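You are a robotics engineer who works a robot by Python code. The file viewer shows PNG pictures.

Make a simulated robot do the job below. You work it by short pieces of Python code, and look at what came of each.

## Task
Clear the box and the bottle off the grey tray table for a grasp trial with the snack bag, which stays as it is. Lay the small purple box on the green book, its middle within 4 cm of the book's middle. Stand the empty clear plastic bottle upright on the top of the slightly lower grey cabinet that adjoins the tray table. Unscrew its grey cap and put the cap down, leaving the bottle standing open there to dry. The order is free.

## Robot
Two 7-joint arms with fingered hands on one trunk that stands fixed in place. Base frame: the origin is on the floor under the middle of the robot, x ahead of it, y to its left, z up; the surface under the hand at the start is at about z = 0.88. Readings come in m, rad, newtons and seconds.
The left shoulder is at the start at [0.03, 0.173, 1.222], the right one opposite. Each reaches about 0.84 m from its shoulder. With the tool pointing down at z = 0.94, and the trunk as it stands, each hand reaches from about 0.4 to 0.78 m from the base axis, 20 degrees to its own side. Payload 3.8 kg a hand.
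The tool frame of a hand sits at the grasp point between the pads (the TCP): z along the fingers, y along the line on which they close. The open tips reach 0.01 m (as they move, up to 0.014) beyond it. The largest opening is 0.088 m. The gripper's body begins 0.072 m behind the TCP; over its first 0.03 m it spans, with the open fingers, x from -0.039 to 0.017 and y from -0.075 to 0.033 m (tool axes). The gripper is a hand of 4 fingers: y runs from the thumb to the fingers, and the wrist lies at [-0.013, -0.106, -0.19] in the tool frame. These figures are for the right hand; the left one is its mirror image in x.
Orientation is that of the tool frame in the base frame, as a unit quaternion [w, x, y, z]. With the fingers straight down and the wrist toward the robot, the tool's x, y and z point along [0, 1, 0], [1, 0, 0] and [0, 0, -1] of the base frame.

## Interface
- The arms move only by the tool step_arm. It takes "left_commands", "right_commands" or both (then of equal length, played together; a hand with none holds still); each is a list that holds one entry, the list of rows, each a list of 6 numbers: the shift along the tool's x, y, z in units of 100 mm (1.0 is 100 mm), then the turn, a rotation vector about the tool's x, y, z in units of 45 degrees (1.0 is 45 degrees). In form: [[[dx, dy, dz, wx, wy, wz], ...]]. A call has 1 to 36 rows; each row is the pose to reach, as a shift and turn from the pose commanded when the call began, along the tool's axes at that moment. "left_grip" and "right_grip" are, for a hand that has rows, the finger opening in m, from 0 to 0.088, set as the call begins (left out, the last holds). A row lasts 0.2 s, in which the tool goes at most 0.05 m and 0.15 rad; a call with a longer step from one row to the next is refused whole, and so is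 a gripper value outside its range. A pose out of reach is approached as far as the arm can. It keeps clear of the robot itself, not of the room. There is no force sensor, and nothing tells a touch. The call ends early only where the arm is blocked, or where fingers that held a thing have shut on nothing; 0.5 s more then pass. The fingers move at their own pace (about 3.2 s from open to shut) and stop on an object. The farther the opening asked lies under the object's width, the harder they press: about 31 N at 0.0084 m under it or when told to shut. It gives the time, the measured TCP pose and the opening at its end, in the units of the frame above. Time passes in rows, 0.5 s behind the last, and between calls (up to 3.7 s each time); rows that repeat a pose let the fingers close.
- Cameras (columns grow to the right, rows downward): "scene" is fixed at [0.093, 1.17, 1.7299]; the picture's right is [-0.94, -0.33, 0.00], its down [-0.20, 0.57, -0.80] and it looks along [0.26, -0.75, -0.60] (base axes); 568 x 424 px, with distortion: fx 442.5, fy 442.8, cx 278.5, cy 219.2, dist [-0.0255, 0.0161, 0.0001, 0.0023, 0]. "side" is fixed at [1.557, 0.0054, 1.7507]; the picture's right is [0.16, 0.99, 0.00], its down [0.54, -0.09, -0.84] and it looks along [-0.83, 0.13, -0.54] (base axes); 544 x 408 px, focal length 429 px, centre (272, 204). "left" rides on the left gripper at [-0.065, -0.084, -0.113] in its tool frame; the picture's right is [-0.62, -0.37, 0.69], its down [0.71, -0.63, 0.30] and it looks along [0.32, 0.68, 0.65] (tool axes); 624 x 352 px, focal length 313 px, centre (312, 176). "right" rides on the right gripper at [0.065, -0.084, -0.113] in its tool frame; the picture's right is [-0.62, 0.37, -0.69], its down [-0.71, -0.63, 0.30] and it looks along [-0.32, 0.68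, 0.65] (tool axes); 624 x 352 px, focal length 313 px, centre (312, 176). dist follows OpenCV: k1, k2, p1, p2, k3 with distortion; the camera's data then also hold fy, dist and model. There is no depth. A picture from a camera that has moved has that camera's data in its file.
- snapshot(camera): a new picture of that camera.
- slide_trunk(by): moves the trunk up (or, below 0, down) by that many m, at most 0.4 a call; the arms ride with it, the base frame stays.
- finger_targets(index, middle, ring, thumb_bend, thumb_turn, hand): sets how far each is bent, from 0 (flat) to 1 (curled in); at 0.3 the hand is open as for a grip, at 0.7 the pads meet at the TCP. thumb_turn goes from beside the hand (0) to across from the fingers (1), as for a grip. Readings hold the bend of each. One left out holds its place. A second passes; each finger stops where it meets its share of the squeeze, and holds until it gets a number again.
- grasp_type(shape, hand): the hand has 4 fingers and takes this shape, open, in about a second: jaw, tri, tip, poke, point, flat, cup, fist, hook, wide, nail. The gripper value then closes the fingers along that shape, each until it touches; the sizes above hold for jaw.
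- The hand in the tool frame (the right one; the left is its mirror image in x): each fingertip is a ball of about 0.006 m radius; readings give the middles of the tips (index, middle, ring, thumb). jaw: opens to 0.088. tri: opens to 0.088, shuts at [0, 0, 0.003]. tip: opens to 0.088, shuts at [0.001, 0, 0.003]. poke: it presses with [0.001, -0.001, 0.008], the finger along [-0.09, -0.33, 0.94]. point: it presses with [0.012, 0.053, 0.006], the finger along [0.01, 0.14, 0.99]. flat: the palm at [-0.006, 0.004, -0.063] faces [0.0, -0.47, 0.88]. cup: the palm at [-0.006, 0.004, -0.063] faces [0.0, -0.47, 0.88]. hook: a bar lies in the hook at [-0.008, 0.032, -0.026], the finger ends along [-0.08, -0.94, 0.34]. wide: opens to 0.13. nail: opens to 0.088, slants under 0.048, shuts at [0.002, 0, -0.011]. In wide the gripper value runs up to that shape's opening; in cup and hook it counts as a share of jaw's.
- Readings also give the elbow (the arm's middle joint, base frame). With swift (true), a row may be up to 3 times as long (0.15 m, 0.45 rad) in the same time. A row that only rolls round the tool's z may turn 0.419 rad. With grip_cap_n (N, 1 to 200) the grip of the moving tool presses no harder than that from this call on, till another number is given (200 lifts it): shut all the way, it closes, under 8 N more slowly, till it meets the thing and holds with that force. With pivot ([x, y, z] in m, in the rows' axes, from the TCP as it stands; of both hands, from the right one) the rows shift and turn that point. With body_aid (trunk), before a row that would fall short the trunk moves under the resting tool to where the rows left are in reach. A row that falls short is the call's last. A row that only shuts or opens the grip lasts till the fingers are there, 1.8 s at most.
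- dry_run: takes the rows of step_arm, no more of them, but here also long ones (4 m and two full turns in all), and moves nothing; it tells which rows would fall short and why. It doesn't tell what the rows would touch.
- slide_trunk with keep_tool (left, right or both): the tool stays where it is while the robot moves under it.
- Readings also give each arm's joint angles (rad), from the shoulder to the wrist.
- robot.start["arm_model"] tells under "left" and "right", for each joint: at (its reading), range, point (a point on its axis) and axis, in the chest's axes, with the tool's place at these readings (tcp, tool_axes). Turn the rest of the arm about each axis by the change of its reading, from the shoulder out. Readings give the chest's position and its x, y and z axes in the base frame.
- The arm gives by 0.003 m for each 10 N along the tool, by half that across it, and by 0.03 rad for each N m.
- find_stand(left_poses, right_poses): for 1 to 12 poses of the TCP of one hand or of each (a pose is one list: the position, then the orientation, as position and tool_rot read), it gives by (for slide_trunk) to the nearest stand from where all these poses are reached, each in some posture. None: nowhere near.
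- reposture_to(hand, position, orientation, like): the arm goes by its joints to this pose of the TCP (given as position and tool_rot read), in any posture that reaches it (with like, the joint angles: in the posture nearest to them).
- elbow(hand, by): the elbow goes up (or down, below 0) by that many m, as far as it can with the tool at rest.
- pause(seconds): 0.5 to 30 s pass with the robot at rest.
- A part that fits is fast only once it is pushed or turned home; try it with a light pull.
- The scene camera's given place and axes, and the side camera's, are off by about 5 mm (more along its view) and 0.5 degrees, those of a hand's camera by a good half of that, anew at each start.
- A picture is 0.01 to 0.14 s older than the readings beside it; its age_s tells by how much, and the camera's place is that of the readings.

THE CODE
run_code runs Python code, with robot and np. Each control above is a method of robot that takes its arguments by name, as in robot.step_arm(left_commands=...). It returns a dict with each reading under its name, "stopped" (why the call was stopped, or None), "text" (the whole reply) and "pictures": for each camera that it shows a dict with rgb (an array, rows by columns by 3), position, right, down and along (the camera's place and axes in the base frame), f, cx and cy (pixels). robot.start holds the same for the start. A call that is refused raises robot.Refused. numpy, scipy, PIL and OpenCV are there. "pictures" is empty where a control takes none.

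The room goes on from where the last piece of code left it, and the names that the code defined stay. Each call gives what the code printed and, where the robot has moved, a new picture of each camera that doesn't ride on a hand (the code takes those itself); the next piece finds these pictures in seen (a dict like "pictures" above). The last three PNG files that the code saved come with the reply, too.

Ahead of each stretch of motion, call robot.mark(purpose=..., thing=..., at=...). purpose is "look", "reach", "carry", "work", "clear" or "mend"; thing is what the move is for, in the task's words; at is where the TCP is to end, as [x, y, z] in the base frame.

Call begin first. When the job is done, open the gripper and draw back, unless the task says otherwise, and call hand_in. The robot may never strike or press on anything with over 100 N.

Request:
begin()

```text
The code runs in /workdir/runs/start0.
time: 0.0
left_position: [0.3104, 0.4167, 1.2509]
left_tool_rot: [0.0, 0.707, 0.707, 0.0]
left_opening: 0.0878
left_shape: jaw
left_bend: [0.3, 0.3, 0.3, 0.3, 0.97]
left_fingertips: [[-0.0051, 0.0486, 0.0019], [0.0094, 0.05, 0.0024], [0.0228, 0.0502, 0.0001], [-0.0002, -0.0497, 0.0013]]
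left_joint angles: [0.431, -0.302, -0.248, 2.066, 0.166, 0.674, -0.904]
left_elbow: [-0.0282, 0.2656, 1.5255]
right_position: [0.5291, 0.0214, 1.2789]
right_tool_rot: [0.0, 0.708, 0.707, 0.0]
right_opening: 0.0878
right_shape: jaw
right_bend: [0.3, 0.3, 0.3, 0.3, 0.97]
right_fingertips: [[0.0045, 0.0494, 0.0017], [-0.0086, 0.0503, 0.002], [-0.0223, 0.05, 0.0], [-0.0003, -0.0496, 0.0006]]
right_joint angles: [-0.517, 0.501, 0.086, 1.517, -0.864, 0.894, 0.949]
right_elbow: [0.1897, -0.176, 1.5007]
trunk travel left (down, up): [-0.229, 0.361]
chest position: [0.0002, 0.0001, 1.2219]
chest axes: [[1.0, -0.0002, -0.0002], [0.0002, 1.0, -0.0001], [0.0002, 0.0001, 1.0]]
at 0 s; pictures: scene, side
```

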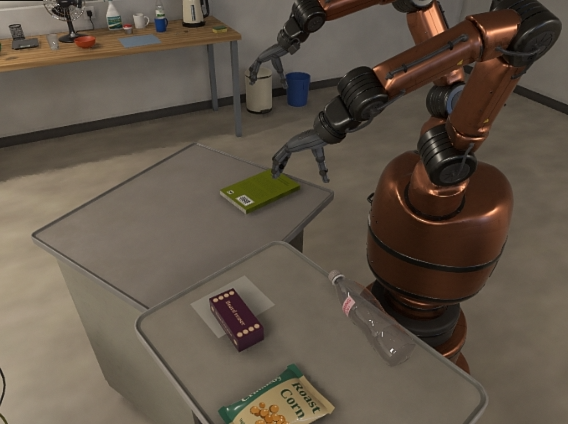

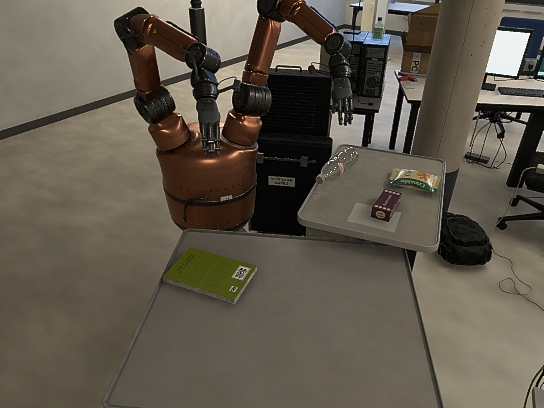

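```python
from PIL import Image
import json
print(robot.start.keys())
print(robot.start['arm_model'])
P={}
for c in ['scene','side','left','right']:
    r=robot.snapshot(camera=c); p=r['pictures'][c]; P[c]=p
    print(c,{k:v for k,v in p.items() if k!='rgb'})
    Image.fromarray(p['rgb']).resize((p['rgb'].shape[1]*2,p['rgb'].shape[0]*2),Image.LANCZOS).save(f'{c}0.png')
```

```text
dict_keys(['stopped', 'text', 'time', 'left_position', 'left_tool_rot', 'left_opening', 'left_shape', 'left_bend', 'left_fingertips', 'left_joint angles', 'left_elbow', 'right_position', 'right_tool_rot', 'right_opening', 'right_shape', 'right_bend', 'right_fingertips', 'right_joint angles', 'right_elbow', 'trunk travel left (down, up)', 'chest position', 'chest axes', 'pictures', 'arm_model'])
{'left': {'at': [0.43127, -0.30247, -0.24731, 2.0663, 0.16528, 0.67422, -0.90478], 'range': [[-2.25147, 2.25147], [-1.46608, 2.05949], [-2.56563, 2.56563], [0.03491, 2.56563], [-2.86234, 2.86234], [-2.00713, 2.00713], [-3.00197, 3.00197]], 'point': [[0.0298, 0.1191, -0.1483], [0.0298, 0.1733, 0.0003], [0.0036, 0.1937, 0.0911], [-0.0313, 0.2649, 0.3054], [0.0468, 0.3296, 0.2985], [0.2044, 0.4289, 0.2192], [0.2465, 0.4288, 0.1633]], 'axis': [[-0.0002, 0.3428, 0.9394], [-0.418, 0.8534, -0.3115], [0.2707, -0.2103, -0.9394], [-0.6176, 0.7106, -0.337], [-0.7784, -0.4907, 0.3917], [-0.6278, 0.618, -0.4733], [-0.6019, 0.0002, 0.7986]], 'slides': [False, False, False, False, False, False, False], 'tcp': [0.3103, 0.4162, 0.0294], 'tool_axes': [[0.0003, 1.0, 0.0], [1.0, -0.0003, 0.0001], [0.0001, 0.0, -1.0]]}, 'right': {'at': [-0.51679, 0.50039, 0.08465, 1.51739, -0.86394, 0.89396, 0.94928], 'range': [[-2.25147, 2.25147], [-1.46608, 2.05949], [-2.56563, 2.56563], [0.03491, 2.56563], [-2.86234, 2.86234], [-2.00713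, 2.00713], [-3.00197, 3.00197]], 'point': [[0.0298, -0.1193, -0.1483], [0.0298, -0.1736, 0.0003], [0.0701, -0.1811, 0.0878], [0.1897, -0.1761, 0.2824], [0.2735, -0.1198, 0.2934], [0.4232, 0.0085, 0.2475], [0.4653, 0.0085, 0.1916]], 'axis': [[0.0002, 0.343, -0.9394], [-0.4941, 0.8167, 0.2981], [0.4169, -0.0783, 0.9056], [-0.5569, 0.7654, 0.3226], [0.7396, 0.6337, -0.2269], [-0.6491, 0.5824, -0.4893], [0.6019, 0.0, -0.7986]], 'slides': [False, False, False, False, False, False, False], 'tcp': [0.5291, 0.0211, 0.0577], 'tool_axes': [[0.0002, 1.0, 0.0001], [1.0, -0.0002, 0.0001], [0.0001, 0.0001, -1.0]]}}
scene {'position': array([0.093 , 1.17  , 1.7299]), 'right': array([-0.9434, -0.3318,  0.    ]), 'down': array([-0.2002,  0.5693, -0.7974]), 'along': array([ 0.2645, -0.7522, -0.6035]), 'f': 442.5, 'cx': 278.5, 'cy': 219.2, 'fy': 442.8, 'dist': array([-0.0255,  0.0161,  0.0001,  0.0023,  0.    ]), 'model': 'radial', 'age_s': 0.073}
side {'position': array([1.557 , 0.0054, 1.7507]), 'right': array([0.1601, 0.9871, 0.    ]), 'down': array([ 0.5352, -0.0868, -0.8402]), 'along': array([-0.8294,  0.1345, -0.5422]), 'f': 429.4, 'cx': 272.0, 'cy': 204.0, 'age_s': 0.072}
left {'position': array([0.2273, 0.3505, 1.363 ]), 'right': array([-0.3685, -0.6193, -0.6933]), 'down': array([-0.6299,  0.7148, -0.3039]), 'along': array([ 0.6838,  0.3247, -0.6534]), 'f': 313.3, 'cx': 312.0, 'cy': 176.0, 'age_s': 0.025}
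right {'position': array([0.4453, 0.085 , 1.3933]), 'right': array([ 0.3684, -0.621 ,  0.6919]), 'down': array([-0.6302, -0.714 , -0.3053]), 'along': array([ 0.6835, -0.3235, -0.6542]), 'f': 313.3, 'cx': 312.0, 'cy': 176.0, 'age_s': 0.048}
at 0 s; pictures: side0.png, left0.png, right0.png
```

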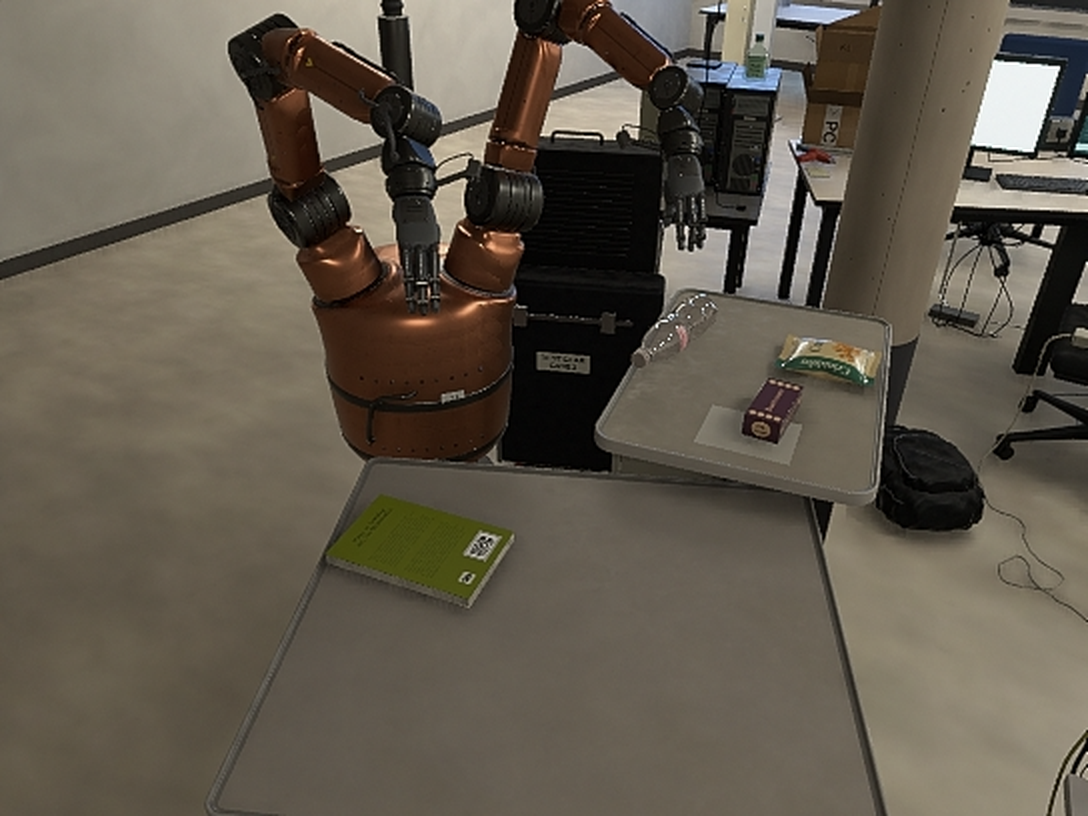

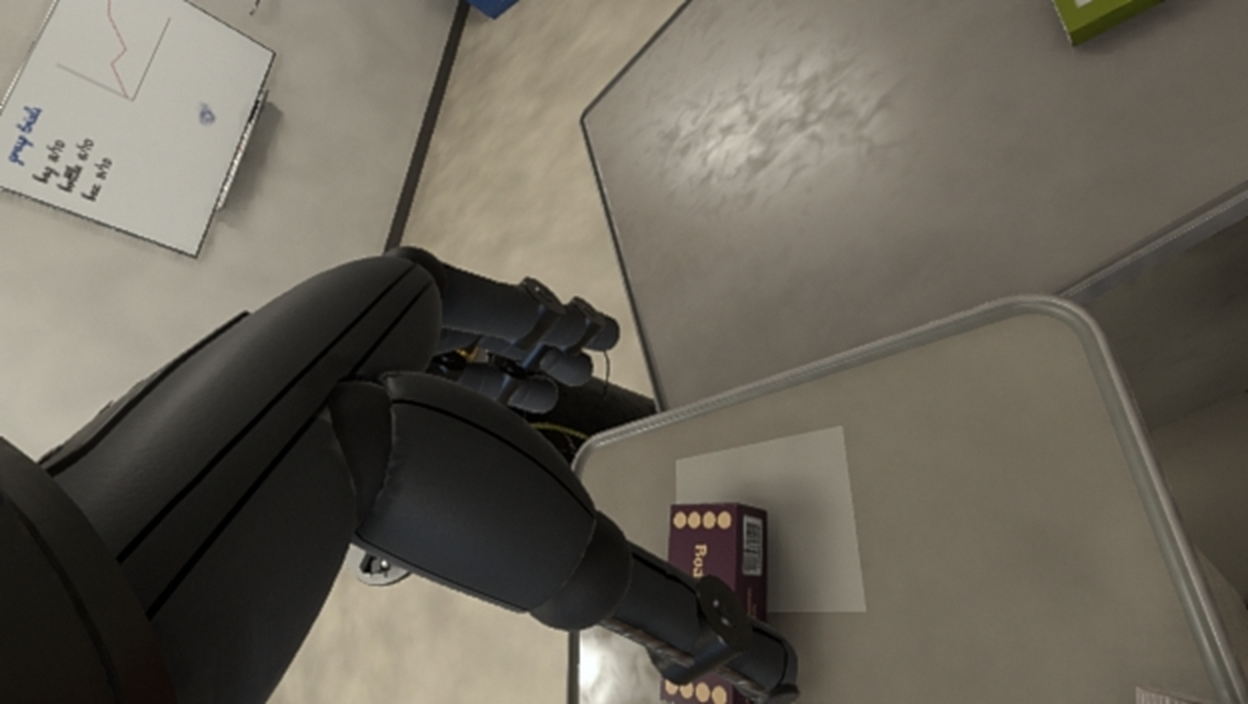

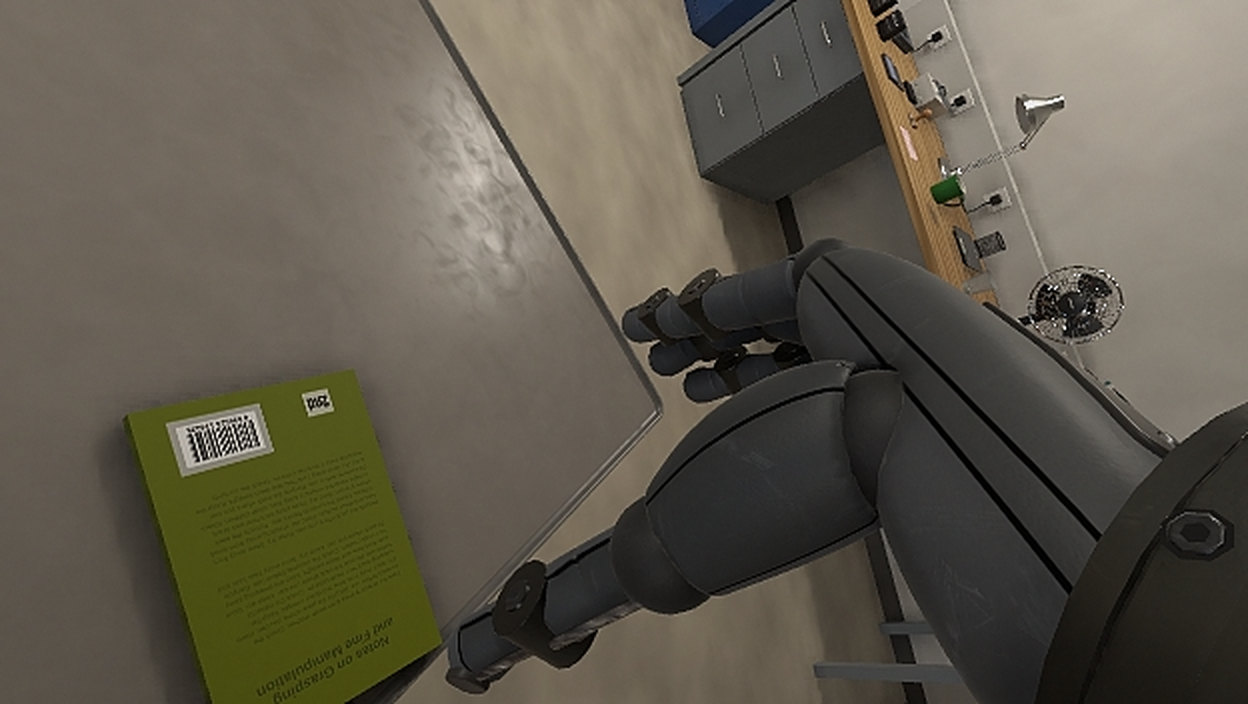

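```python
import cv2
from PIL import ImageDraw
def crop(p,x0,y0,x1,y1,s,name,gain=1.0,pts=None):
    a=np.clip(p['rgb'].astype(float)*gain,0,255).astype(np.uint8)
    im=Image.fromarray(a).crop((x0,y0,x1,y1)).resize(((x1-x0)*s,(y1-y0)*s),Image.BICUBIC)
    d=ImageDraw.Draw(im)
    st=10 if (x1-x0)<=200 else 20
    for x in range((x0//st+1)*st,x1,st):
        X=(x-x0+.5)*s; d.line([X,0,X,6],fill='yellow'); d.text((X-8,7),str(x),fill='yellow')
    for y in range((y0//st+1)*st,y1,st):
        Y=(y-y0+.5)*s; d.line([0,Y,6,Y],fill='yellow'); d.text((8,Y-5),str(y),fill='yellow')
    if pts is not None:
        for q in pts:
            X=(q[0]-x0+.5)*s;Y=(q[1]-y0+.5)*s
            d.ellipse([X-1.5,Y-1.5,X+1.5,Y+1.5],fill='red')
    im.save(name)
def ray(p,u,v):
    x=(u-p['cx'])/p['f']; y=(v-p['cy'])/p.get('fy',p['f'])
    if 'dist' in p:
        K=np.array([[p['f'],0,p['cx']],[0,p['fy'],p['cy']],[0,0,1]])
        x,y=cv2.undistortPoints(np.array([[[u,v]]],float),K,np.array(p['dist']))[0,0]
    d=p['right']*x+p['down']*y+p['along']
    return np.array(p['position']),d/np.linalg.norm(d)
def proj(p,X):
    X=np.atleast_2d(X)-p['position']
    c=np.stack([X@p['right'],X@p['down'],X@p['along']],1)
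    K=np.array([[p['f'],0,p['cx']],[0,p.get('fy',p['f']),p['cy']],[0,0,1]])
    return cv2.projectPoints(c,np.zeros(3),np.zeros(3),K,np.array(p.get('dist',np.zeros(5)),float))[0][:,0]
def onz(p,u,v,z):
    o,d=ray(p,u,v); return o+d*(z-o[2])/d[2]
def tri(obs):
    A=np.zeros((3,3));b=np.zeros(3)
    for p,u,v in obs:
        o,d=ray(p,u,v);M=np.eye(3)-np.outer(d,d);A+=M;b+=M@o
    X=np.linalg.solve(A,b)
    return X,[np.round(proj(p,X)[0]-[u,v],1) for p,u,v in obs]
np.set_printoptions(precision=4,suppress=True)
crop(P['scene'],310,255,430,375,8,'a.png',1.4)
crop(P['scene'],180,260,300,370,8,'b.png',1.4)
crop(P['side'],290,135,450,255,7,'c.png',1.4)
```

```text
at 0 s; pictures: a.png, b.png, c.png
```

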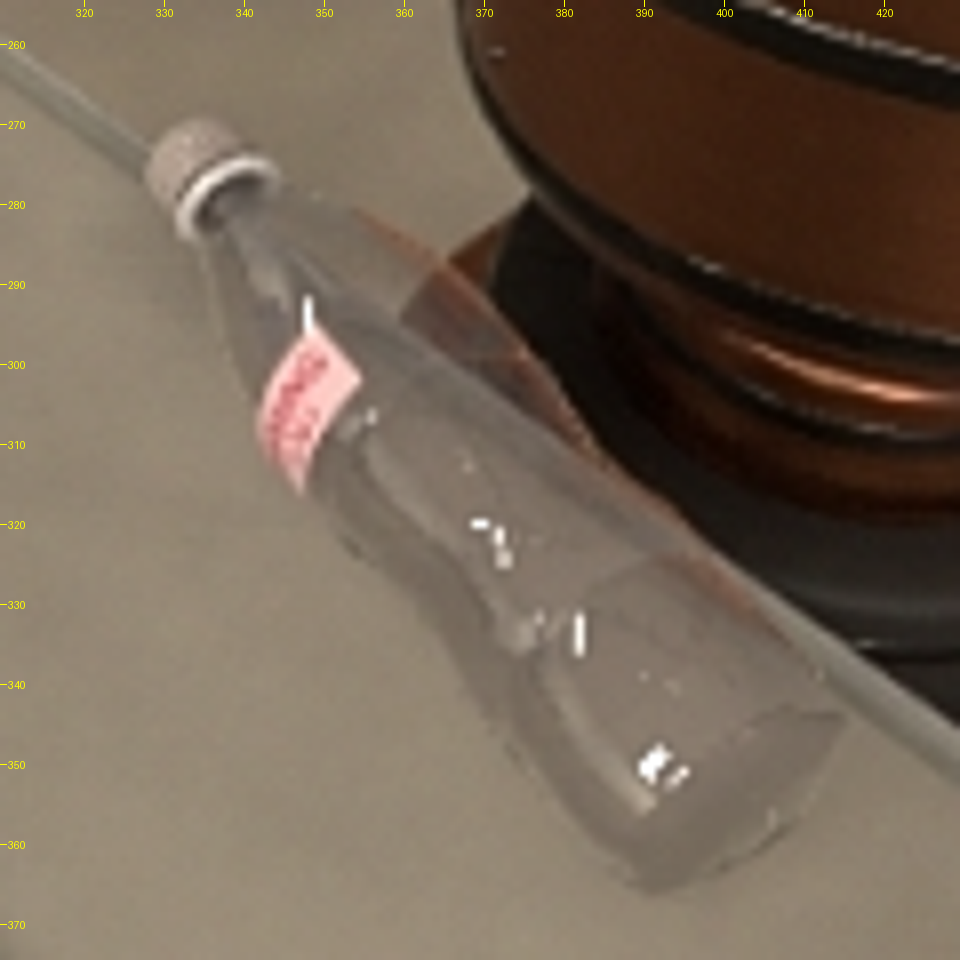

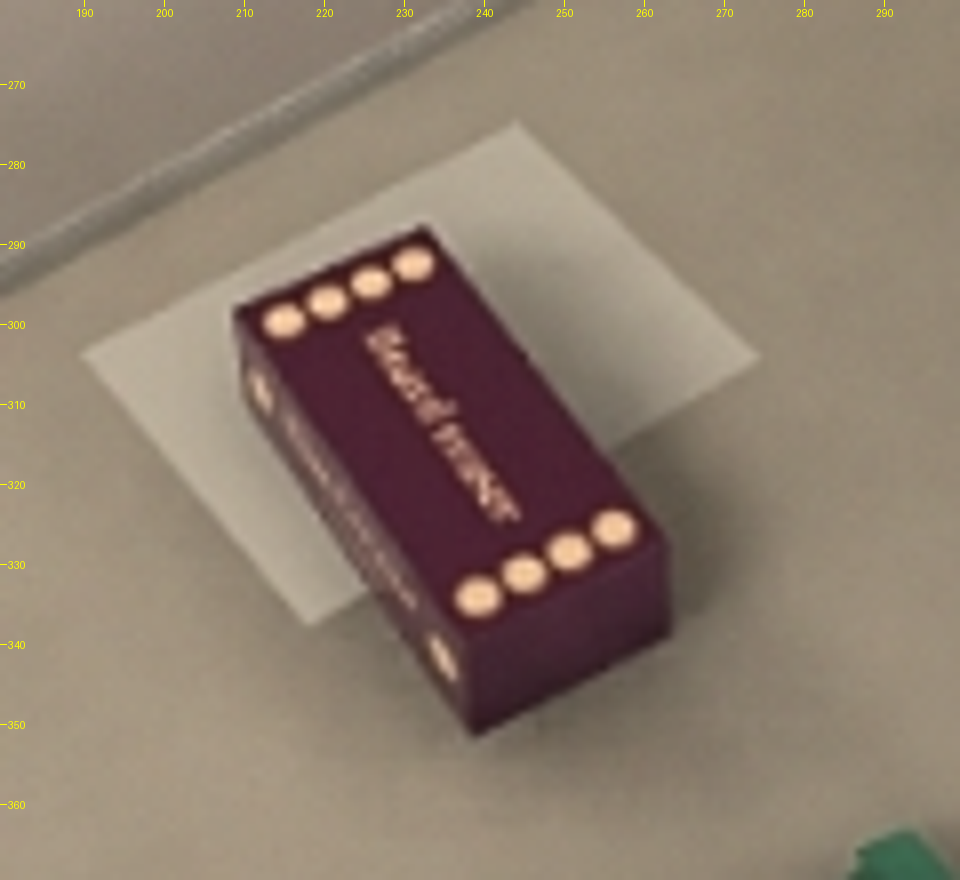

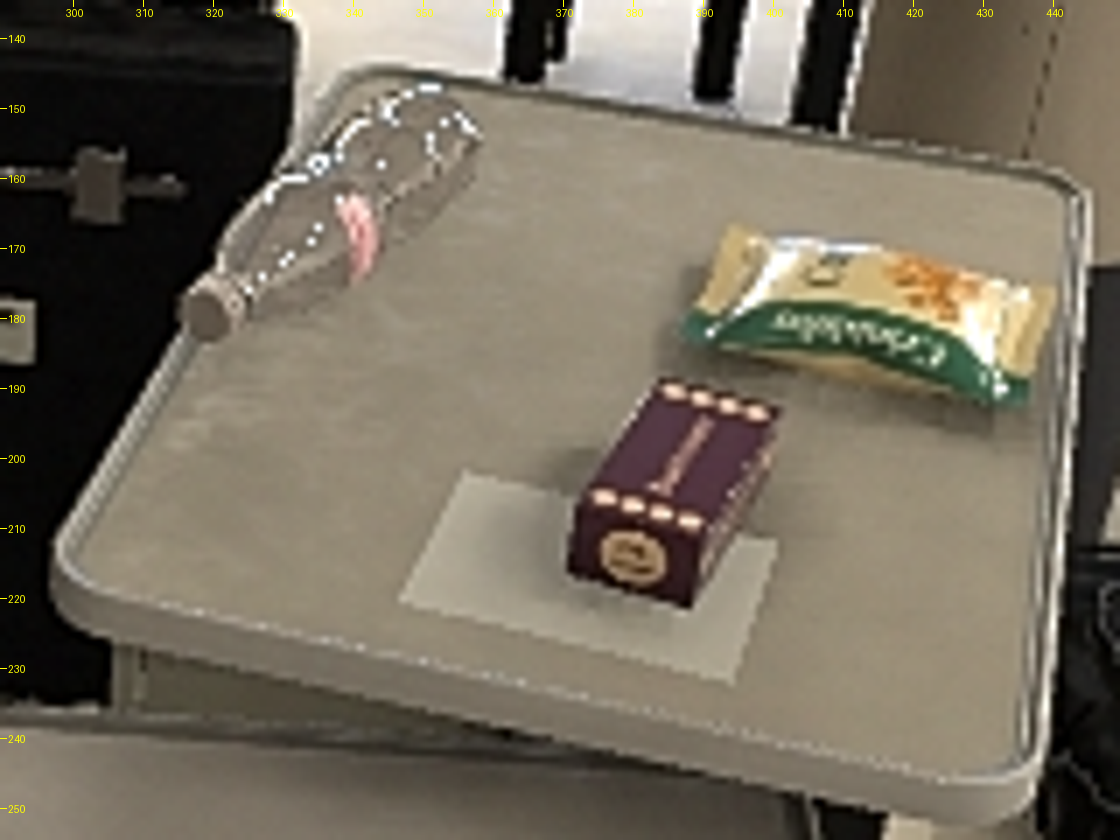

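```python
crop(P['scene'],205,155,345,235,8,'a.png',1.4)
crop(P['side'],150,220,270,315,8,'b.png',1.4)
crop(P['left'],320,200,450,352,6,'c.png',1.4)
```

```text
at 0 s; pictures: a.png, b.png, c.png
```

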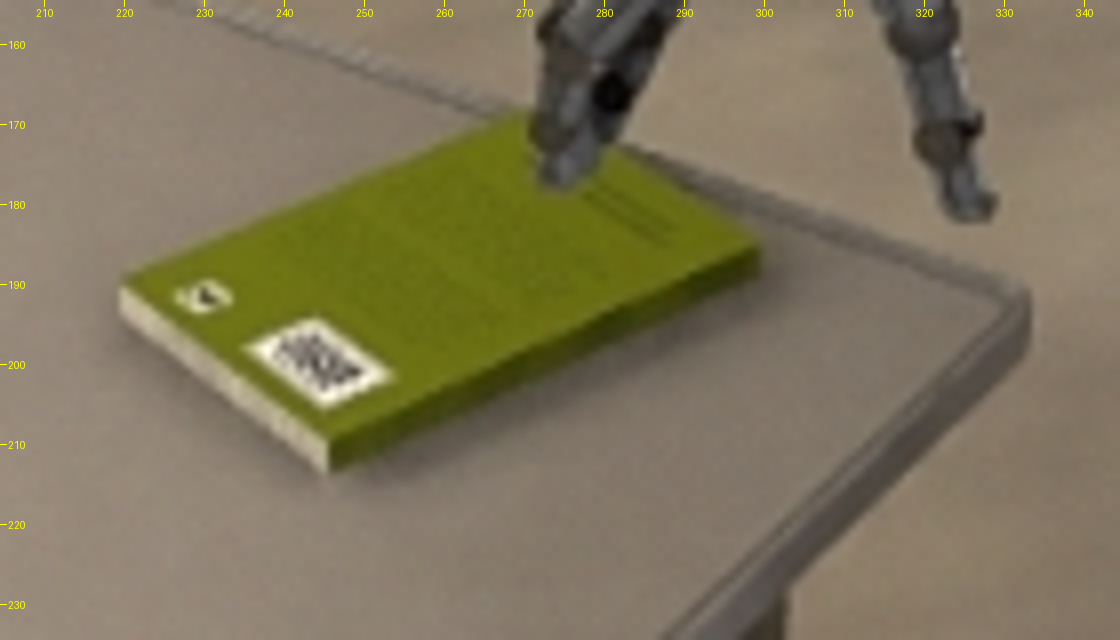

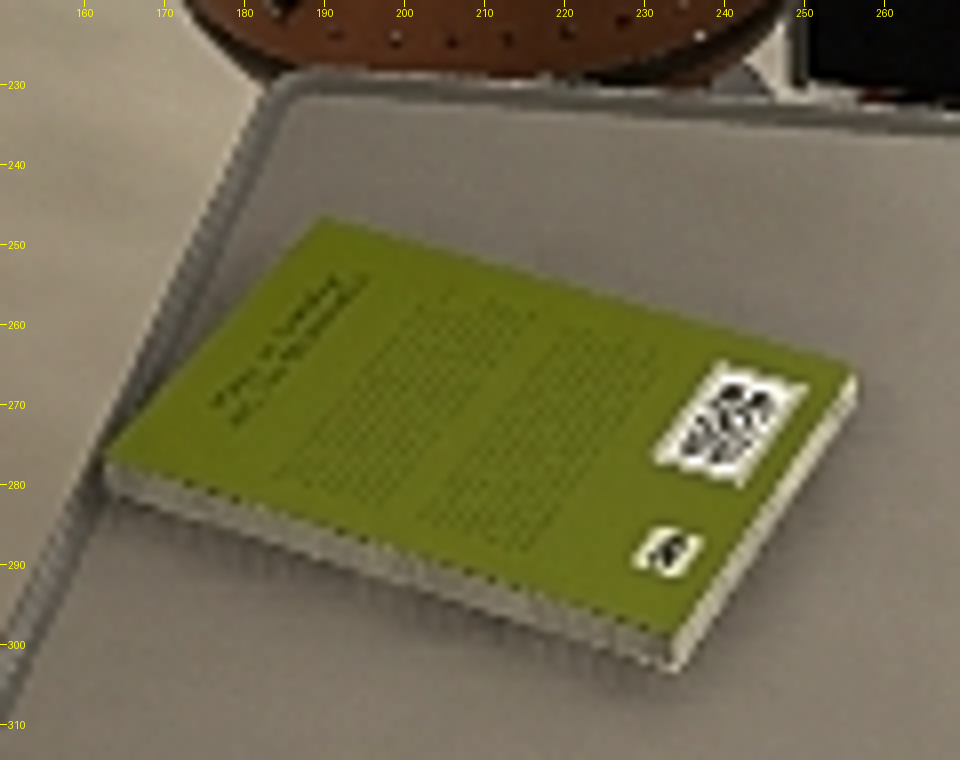

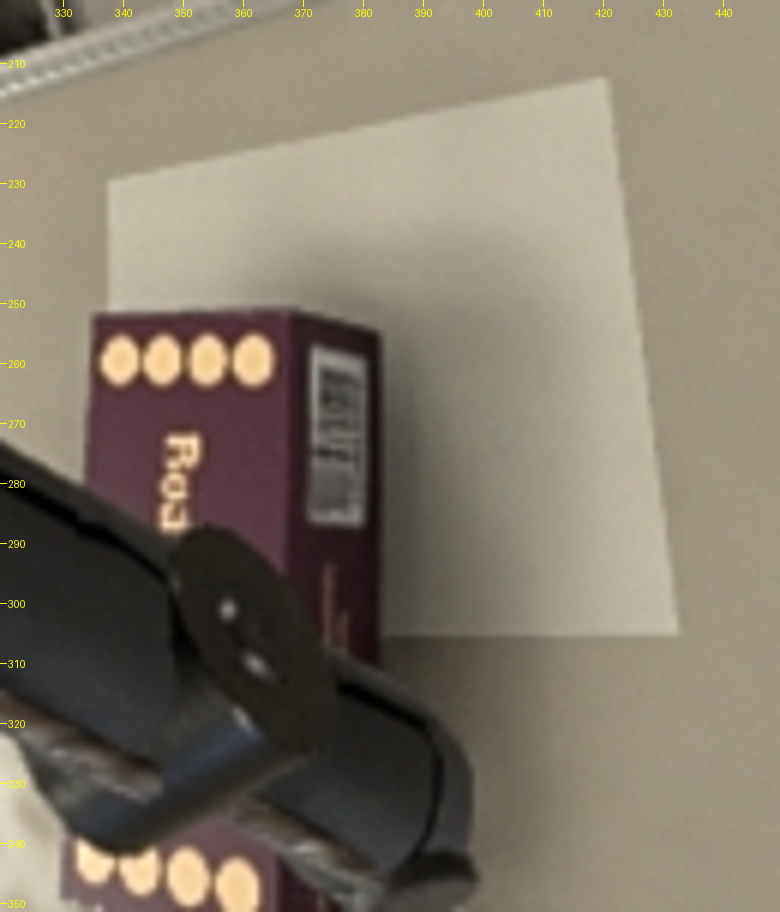

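```python
S,D,L,R=P['scene'],P['side'],P['left'],P['right']
ob={
'pA':[(S,244,274.4),(D,346.4,220),(L,420.8,212.2)],
'pB':[(S,274.6,303.8),(D,355.8,201.4),(L,432.6,305.3)],
'pC':[(S,218,338),(D,400.5,212)],
'pD':[(S,189,303.8),(D,394,232.3),(L,337.3,229.5)],
'ba':[(S,232.7,287.3),(D,371.3,206),(L,367.8,250.7)],
'bb':[(S,208.3,298),(D,389.5,210.7),(L,335,251.8)],
'bc':[(S,237.5,338.5),(D,401,192.5)],
'bd':[(S,263,327),(D,383.5,188.3)],
'dot1':[(S,231.2,292.3),(D,375.7,205.4),(L,361.6,259.4)],
'dot4':[(S,215,299.5),(D,388,209),(L,339.3,259.4)],
'dot5':[(S,256.2,325.4),(D,385.7,190.3),(L,359,347.2)],
'dot8':[(S,239.3,334),(D,397.7,193.4)],
'k1':[(S,219.3,189.5),(D,233.5,299),(R,177.3,184.5)],
'k2':[(S,245.5,209.3),(D,256.5,265),(R,63,207)],
'k3':[(S,299.7,184.5),(D,190,246)],
'k4':[(D,162.3,276.5),(R,221,322.5)],
'k1b':[(S,219.5,193.8),(D,233.8,303.7)],
'k2b':[(S,245.5,213.8),(D,256.6,270),(L,537,22.5)],
'2nd':[(S,229.9,191.5),(D,232.9,288.4),(R,158.7,200.8)],
'cap':[(S,334.5,275.5),(D,319.8,178.7)],
'cabcorner':[(S,332,190.5),(D,185,229)],
'cabcorner2':[(S,195,143.5),(D,103.5,404),(R,330.5,206)],
'cabcorner3':[(S,32,235),(L,291,60)],
}
T={}
for k,v in ob.items():
    X,e=tri(v);T[k]=X;print(k,X,e)
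```

```text
pA [0.4467 0.4353 0.9388] [array([-0.9,  0.6]), array([ 0.2, -0.7]), array([ 2. , -0.8])]
pB [0.3406 0.5025 0.9385] [array([-1.2,  0.7]), array([ 0. , -0.7]), array([ 2.2, -0.4])]
pC [0.425  0.6322 0.9332] [array([-0.5,  0.4]), array([-0.4, -0.2])]
pD [0.532  0.5677 0.9361] [array([-0.7,  0.6]), array([ 0.8, -1. ]), array([ 2.3, -1.2])]
ba [0.437  0.5205 0.9792] [array([-0.8,  0.4]), array([ 0.5, -0.8]), array([ 2.4, -0.8])]
bb [0.4745 0.5693 0.9796] [array([-0.3,  0.3]), array([ 0.8, -0.7]), array([ 2., -1.])]
bc [0.3687 0.65   0.9762] [array([-1. ,  0.7]), array([-0.7, -0.4])]
bd [0.3296 0.6024 0.9746] [array([-0.7,  0.6]), array([-0.5, -0.3])]
dot1 [0.4342 0.5364 0.9786] [array([-1. ,  0.6]), array([ 0.3, -0.9]), array([ 2.4, -0.8])]
dot4 [0.4599 0.569  0.9782] [array([-1.1,  0.7]), array([ 0.4, -1. ]), array([ 2.5, -1. ])]
dot5 [0.3448 0.6062 0.9775] [array([-1.2,  0.8]), array([ 0.1, -0.9]), array([ 2.5, -0.7])]
dot8 [0.3703 0.6373 0.9749] [array([-1. ,  0.8]), array([-0.7, -0.4])]
k1 [0.7065 0.041  0.8972] [array([-0.4,  0. ]), array([ 1.5, -0.2]), array([1.6, 2.6])]
k2 [0.5762 0.1204 0.8978] [array([-0.5,  0.3]), array([ 1. , -0.6]), array([2.4, 2.9])]
k3 [ 0.4543 -0.0798  0.8981] [array([ 0.1, -0. ]), array([0., 0.])]
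k4 [ 0.5853 -0.1563  0.8965] [array([1.2, 0.4]), array([1.6, 1.6])]
k1b [0.7067 0.0375 0.8781] [array([ 0.2, -0.2]), array([0.3, 0.2])]
k2b [0.5781 0.1191 0.8782] [array([-0.6,  0.4]), array([ 0.7, -0.2]), array([ 2.8, -2. ])]
2nd [0.6656 0.0428 0.8981] [array([-0.3,  0.3]), array([ 1.5, -0.4]), array([2.3, 2.5])]
cap [0.2226 0.3982 0.9731] [array([-0.7,  0.8]), array([-0.5, -0.5])]
cabcorner [ 0.3428 -0.0976  0.8865] [array([ 0.1, -0. ]), array([0., 0.])]
cabcorner2 [ 0.961  -0.2623  0.8809] [array([ 0.2, -0.1]), array([2.4, 0.9]), array([1.5, 1.1])]
cabcorner3 [1.1378 0.4476 0.8883] [array([0.4, 1. ]), array([-0.6, -0.9])]
at 0 s; pictures: none, as the robot has not moved
```

```python
from scipy.spatial.transform import Rotation as Rot, Slerp
def q2R(q): return Rot.from_quat([q[1],q[2],q[3],q[0]]).as_matrix()
def R2q(Rm):
    q=Rot.from_matrix(Rm).as_quat(); return [float(q[3]),float(q[0]),float(q[1]),float(q[2])]
st=robot.start
def tips(st,h): return np.array(st[h+'_position'])+np.array(st[h+'_fingertips'])@q2R(st[h+'_tool_rot']).T
tl,tr=tips(st,'left'),tips(st,'right')
al=np.vstack([tl,tr])
print(proj(S,al),proj(D,al),proj(L,tl),proj(R,tr))
crop(S,230,50,350,190,7,'a.png',1.6,proj(S,al))
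crop(D,190,90,370,170,7,'b.png',1.8,proj(D,al))
crop(L,240,140,420,352,4,'c1.png',2,proj(L,tl))
crop(R,210,140,390,352,4,'c2.png',2,proj(R,tr))
Image.fromarray(np.hstack([np.array(Image.open('c1.png')),np.array(Image.open('c2.png'))])).save('c.png')
import os; os.remove('c1.png'); os.remove('c2.png')
```

```text
[[278.8412 170.9239]
 [275.8975 174.412 ]
 [273.6092 176.6509]
 [323.6046 180.106 ]
 [251.1931  83.6045]
 [252.6357  82.1354]
 [254.4911  79.8905]
 [284.4928  86.7853]] [[340.0262 121.0978]
 [344.6958 121.1354]
 [348.982  120.1889]
 [332.7161 109.5418]
 [217.2786 152.8315]
 [212.0199 153.4676]
 [206.4026 153.0747]
 [213.498  136.4788]] [[299.5374 168.1176]
 [284.873  184.2215]
 [269.1425 198.2776]
 [379.3333 336.4035]] [[321.2372 165.4736]
 [334.5188 180.3204]
 [349.9589 195.3848]
 [240.199  331.3436]]
at 0 s; pictures: a.png, b.png, c.png
```

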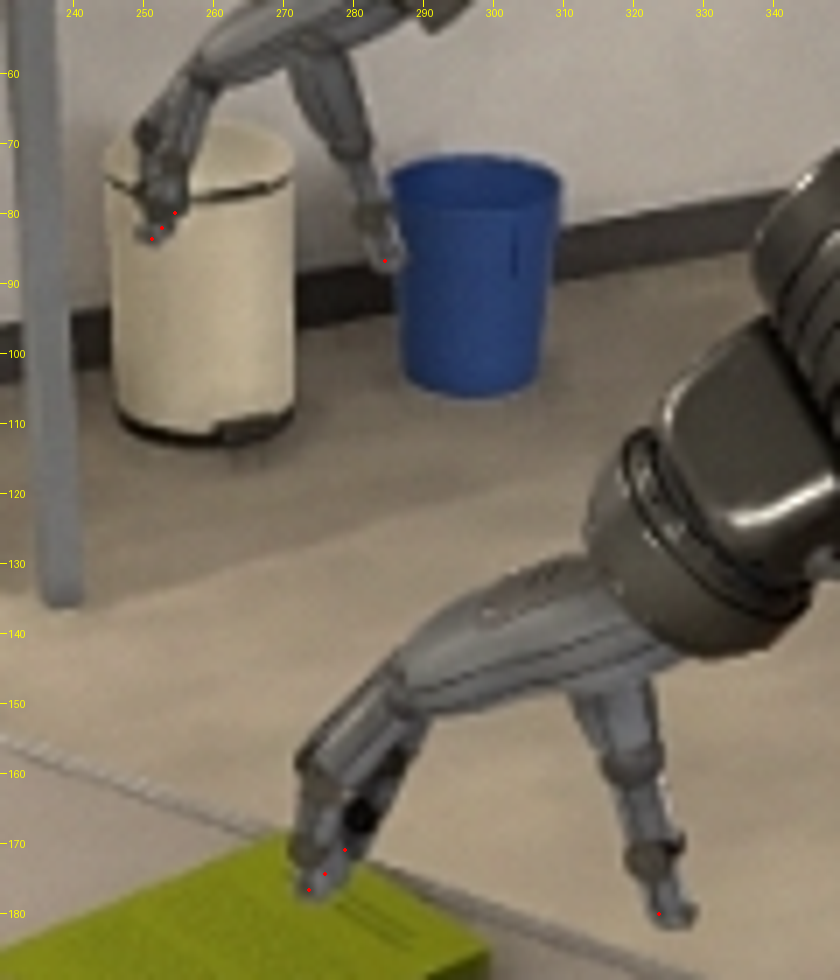

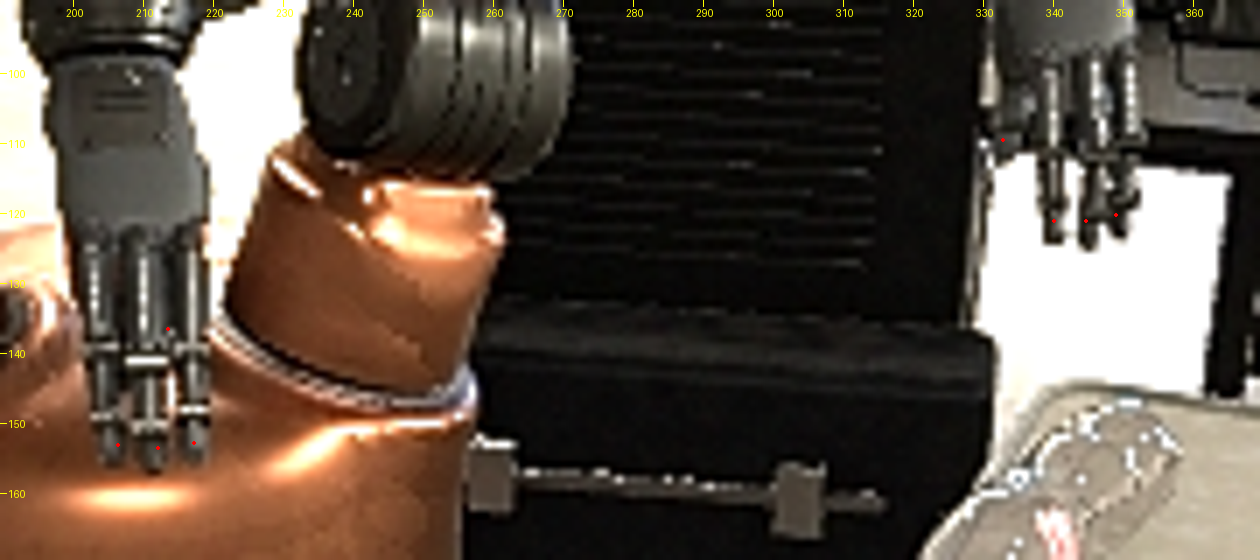

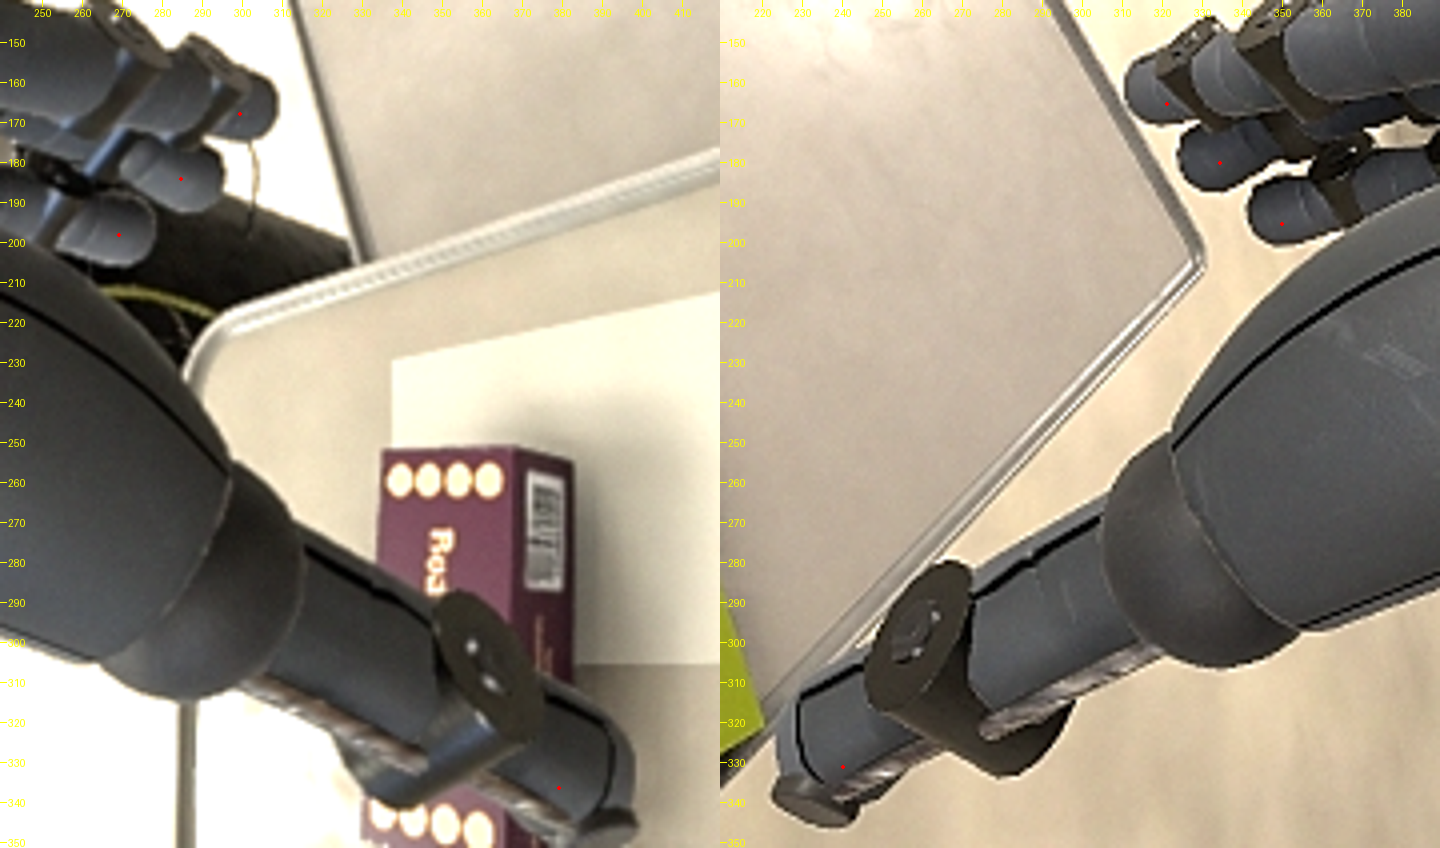

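```python
from scipy.optimize import least_squares
names={id(S):'scene',id(D):'side',id(L):'left',id(R):'right'}
cams=['scene','side','left','right']
def corr(p,c):
    M=np.stack([p['right'],p['down'],p['along']],1)
    M2=M@Rot.from_rotvec(c[3:6]).as_matrix()
    q=dict(p);q['position']=p['position']+M@c[:3];q['right'],q['down'],q['along']=M2.T
    return q
keys=[k for k in ob if not k.startswith('cab')]+['cabcorner2','cabcorner3']
ctrl=[(S,tl[2],274.2,176.0),(S,tl[3],324.6,179.6),(S,tr[0],251.2,82.7),(S,tr[3],285,86.2),
      (D,tl[0],340,122.2),(D,tl[1],345,122.9),(D,tl[2],349.3,121.6),(D,tr[0],217.2,153.9),(D,tr[1],211.4,154.8),(D,tr[2],205.6,154.1),
      (L,tl[0],300.3,165.8),(L,tl[1],286.4,184),(L,tl[2],269.8,197.3),(R,tr[0],319.6,162),(R,tr[1],332.6,178.6),(R,tr[2],350,191.8)]
def res(x):
    C={c:x[6*i:6*i+6] for i,c in enumerate(cams)}
    Q={c:corr(P[c],C[c]) for c in cams}
    X={k:x[24+3*i:27+3*i] for i,k in enumerate(keys)}
    r=[]
    for c in cams:
        s=1 if c in('scene','side') else .6
        r+=list(C[c][:3]/(np.array([.004,.004,.007])*s))+list(C[c][3:]/(.006*s))
    for k in keys:
        for p,u,v in ob[k]:
            r+=list((proj(Q[names[id(p)]],X[k])[0]-[u,v])/(1.2 if k.startswith('ca') else .4))
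    for p,Xc,u,v in ctrl:
        n=names[id(p)]
        r+=list((proj(Q[n],Xc)[0]-[u,v])/(.8 if n in('scene','side') else 2.5))
    for grp in (['pA','pB','pC','pD'],['ba','bb','bc','bd','dot1','dot4','dot5','dot8'],['k1','k2','k3','k4','2nd']):
        z=np.array([X[k][2] for k in grp]); r+=list((z-z.mean())/.0005)
    return np.array(r)
x0=np.concatenate([np.zeros(24)]+[T[k] for k in keys])
so=least_squares(res,x0)
CC={c:so.x[6*i:6*i+6] for i,c in enumerate(cams)}
print(CC,so.cost)
T2={k:so.x[24+3*i:27+3*i] for i,k in enumerate(keys)}
for k in keys: print(k,T2[k])
S2,D2,L2,R2=[corr(P[c],CC[c]) for c in cams]
zt=T2['pA'][2]
for zz in (0.97,0.975):
    print(onz(S2,399,349,zz),onz(D2,350,154,zz),onz(S2,337.8,279.5,zz),onz(D2,318.8,179.8,zz))
print('tray',[onz(S2,u,v,zt+.008) for u,v in [(280,240),(135,320),(488,392),(200,423)]],[onz(D2,u,v,zt+.008) for u,v in [(295,218),(438,249),(446,160),(339,143)]])
print('cab',[onz(D2,u,v,.885) for u,v in [(184,228),(403,248),(442,407),(103,405)]])
print('bag',[onz(D2,u,v,.955) for u,v in [(387,182),(394,167),(440,176),(436,192)]])
```

```text
{'scene': array([-0.002 ,  0.0004,  0.0039, -0.0004,  0.0003,  0.0021]), 'side': array([ 0.0023, -0.0021,  0.0009,  0.0013,  0.0003, -0.0102]), 'left': array([-0.0002,  0.0009, -0.0028,  0.0024,  0.0008,  0.0007]), 'right': array([ 0.0006,  0.0016,  0.0006, -0.0018,  0.0008, -0.0024])} 15.270184972755288
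pA [0.4453 0.437  0.9419]
pB [0.3396 0.5039 0.942 ]
pC [0.423  0.6364 0.9416]
pD [0.5297 0.5696 0.9416]
ba [0.4357 0.5223 0.983 ]
bb [0.4731 0.5711 0.9832]
bc [0.3671 0.653  0.9831]
bd [0.3284 0.6065 0.9827]
dot1 [0.4326 0.538  0.9829]
dot4 [0.4581 0.5707 0.983 ]
dot5 [0.3435 0.6073 0.9827]
dot8 [0.3685 0.6408 0.9829]
k1 [0.7054 0.0428 0.8988]
k2 [0.5756 0.1216 0.8989]
k3 [ 0.4544 -0.0754  0.8989]
k4 [ 0.5842 -0.1545  0.8987]
k1b [0.7054 0.0429 0.8805]
k2b [0.5765 0.1217 0.8806]
2nd [0.6644 0.0447 0.8989]
cap [0.2229 0.4016 0.9778]
cabcorner2 [ 0.959  -0.2601  0.8807]
cabcorner3 [1.1397 0.4456 0.8879]
[0.0494 0.5588 0.97  ] [0.0251 0.5805 0.97  ] [0.2135 0.4044 0.97  ] [0.2172 0.3998 0.97  ]
[0.0497 0.5628 0.975 ] [0.0349 0.5768 0.975 ] [0.2127 0.4094 0.975 ] [0.2257 0.3973 0.975 ]
tray [array([0.4009, 0.2875, 0.9499]), array([0.617 , 0.6597, 0.9499]), array([-0.1262,  0.5872,  0.9499]), array([0.3686, 0.8253, 0.9499])] [array([0.4199, 0.2697, 0.9499]), array([0.6405, 0.66  , 0.9499]), array([0.0948, 0.9729, 0.9499]), array([-0.1275,  0.5804,  0.9499])]
cab [array([ 0.3329, -0.0976,  0.885 ]), array([0.5452, 0.6027, 0.885 ]), array([1.0777, 0.4621, 0.885 ]), array([ 0.9638, -0.2598,  0.885 ])]
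bag [array([0.2435, 0.6566, 0.955 ]), array([0.1328, 0.7298, 0.955 ]), array([0.2279, 0.8769, 0.955 ]), array([0.3377, 0.8051, 0.955 ])]
at 0 s; pictures: none, as the robot has not moved
```

```python
def crop2(p,x0,y0,x1,y1,s,name,lo,hi,pts=None):
    q=dict(p); q['rgb']=np.clip((p['rgb'].astype(float)-lo)/(hi-lo)*255,0,255).astype(np.uint8); crop(q,x0,y0,x1,y1,s,name,1,pts)
def avg(c,n=6):
    ps=[robot.snapshot(camera=c)['pictures'][c] for i in range(n)]
    p=dict(ps[-1]); p['rgb']=np.mean([q['rgb'].astype(float) for q in ps],0); return corr(p,CC[c])
Sa,Da=avg('scene'),avg('side')
crop2(Sa,315,260,425,375,9,'a.png',55,125)
crop2(Da,305,138,370,190,16,'b.png',50,150)
```

```text
at 0 s; pictures: a.png, b.png
```

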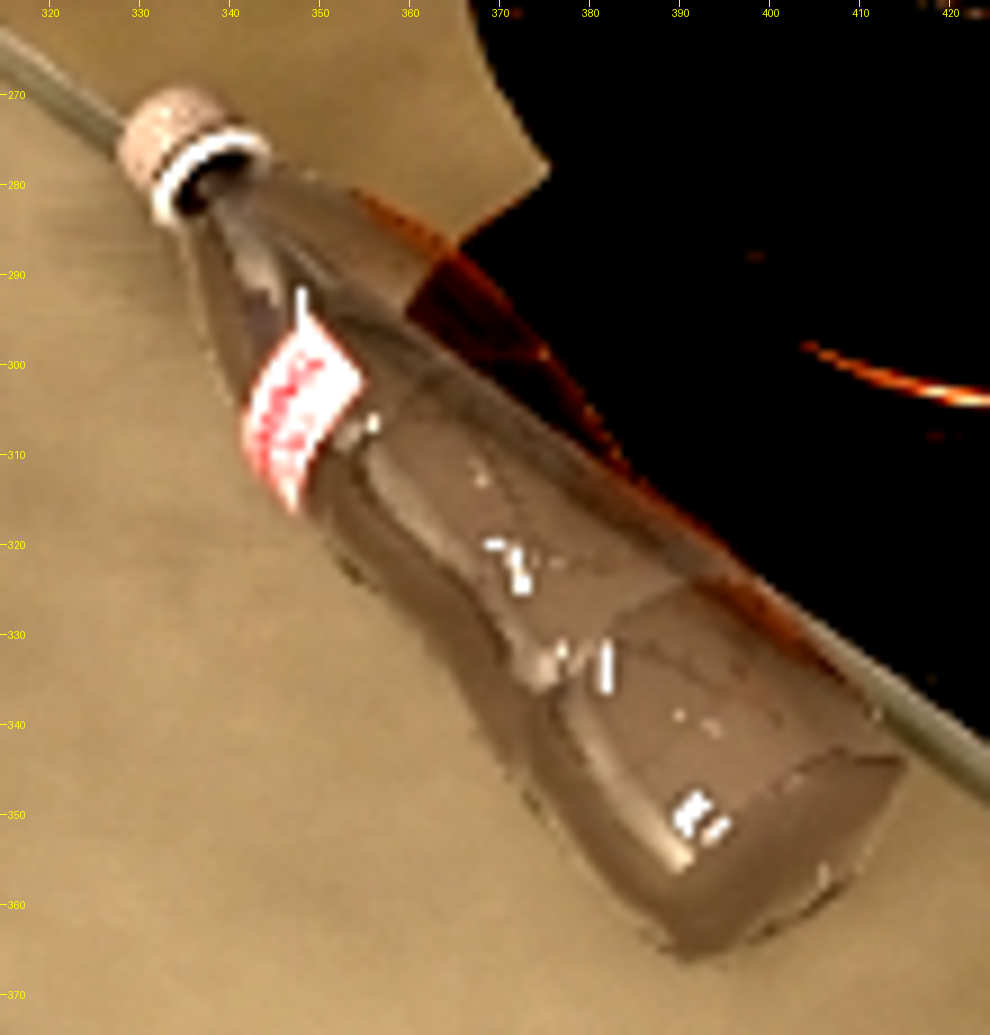

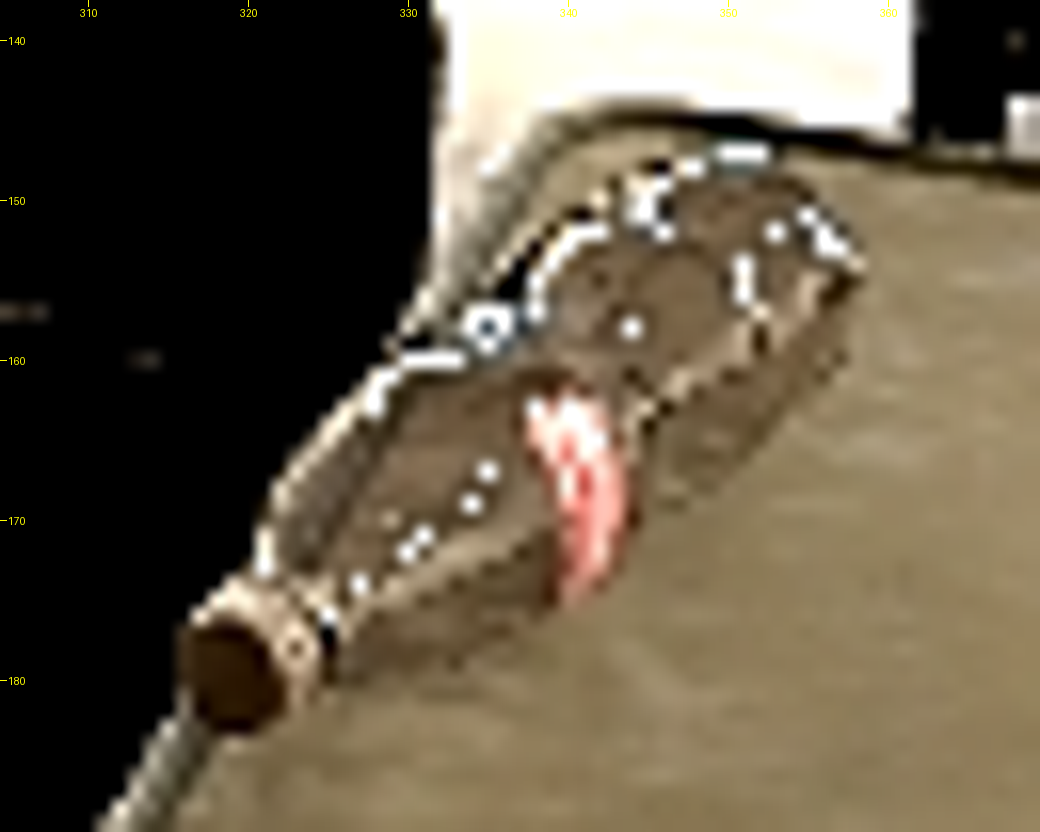

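```python
sl=[(334.3,286),(336.5,296),(341.2,307),(346.5,316.5),(352,323),(361,330),(365,336),(370,344),(378,355),(387,364)]
sr=[(345,277.5),(354,280.3),(365,287),(371,292.5),(376,299),(383.5,310),(404,329),(413,339)]
dl=[(321,168.5),(327,161),(342,150),(347.5,147.3)]
dr=[(333,179.3),(341,174.8),(349,168.3),(357,160.5)]
def dist_axis(p,u,v,A,a):
    o,d=ray(p,u,v); n=np.cross(d,a); n/=np.linalg.norm(n)
    s=np.linalg.lstsq(np.stack([a,-d],1),o-A,rcond=None)[0][0]
    return s,(o-A)@n
for zz in (0.974,0.977):
    A=onz(S2,402.2,353.6,zz); Cc=onz(S2,337.8,279.5,zz)
    a=(Cc-A)/np.linalg.norm(Cc-A)
    top=onz(D2,318.8,179.8,zz)
    print(zz,A,Cc,a,np.linalg.norm(Cc-A),'top',top,(top-A)@a)
    for n,p,pp in(('sl',S2,sl),('sr',S2,sr),('dl',D2,dl),('dr',D2,dr),('cap',S2,[(327.8,277.5),(338.5,270.5),(332,284),(344,275)]),('capD',D2,[(318.8,179.8),(316.3,177),(321.3,182.6)])):
        print(n,[tuple(np.round(dist_axis(p,u,v,A,a),4).tolist()) for u,v in pp])
```

```text
0.974 [0.0422 0.5711 0.974 ] [0.2129 0.4084 0.974 ] [ 0.7237 -0.6901 -0.    ] 0.23584124635761106 top [0.224  0.3978 0.974 ] 0.2512126508864079
sl [(0.2282, -0.0164), (0.2029, -0.0276), (0.1721, -0.0354), (0.1446, -0.0397), (0.1235, -0.0394), (0.097, -0.0338), (0.0804, -0.0354), (0.0592, -0.038), (0.0297, -0.0396), (0.0034, -0.037)]
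sr [(0.2266, 0.016), (0.2041, 0.0274), (0.171, 0.0357), (0.1502, 0.0372), (0.1299, 0.0356), (0.0982, 0.0314), (0.0358, 0.0362), (0.0076, 0.0359)]
dl [(0.1998, 0.0277), (0.1423, 0.0362), (0.0181, 0.0344), (-0.025, 0.0293)]
dr [(0.1853, -0.0324), (0.1294, -0.0392), (0.0616, -0.0403), (-0.0166, -0.0375)]
cap [(0.2589, -0.0151), (0.254, 0.0155), (0.2367, -0.0175), (0.2337, 0.0182)]
capD [(0.2512, -0.0), (0.2523, 0.0137), (0.2505, -0.0138)]
0.977 [0.0424 0.5735 0.977 ] [0.2124 0.4114 0.977 ] [ 0.7237 -0.6901 -0.    ] 0.23490187390811973 top [0.2292 0.3963 0.977 ] 0.2574513620807789
sl [(0.2273, -0.0163), (0.202, -0.0275), (0.1714, -0.0352), (0.144, -0.0396), (0.123, -0.0392), (0.0966, -0.0337), (0.08, -0.0353), (0.059, -0.0378), (0.0296, -0.0394), (0.0034, -0.0368)]
sr [(0.2257, 0.0159), (0.2033, 0.0272), (0.1704, 0.0355), (0.1496, 0.0371), (0.1294, 0.0355), (0.0979, 0.0313), (0.0356, 0.0361), (0.0076, 0.0358)]
dl [(0.2057, 0.0272), (0.1485, 0.0357), (0.0247, 0.0338), (-0.0182, 0.0288)]
dr [(0.1913, -0.0328), (0.1356, -0.0395), (0.068, -0.0407), (-0.0099, -0.0378)]
cap [(0.2579, -0.0151), (0.2529, 0.0155), (0.2358, -0.0175), (0.2328, 0.0181)]
capD [(0.257, -0.0005), (0.2581, 0.0132), (0.2563, -0.0142)]
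at 0 s; pictures: none, as the robot has not moved
```

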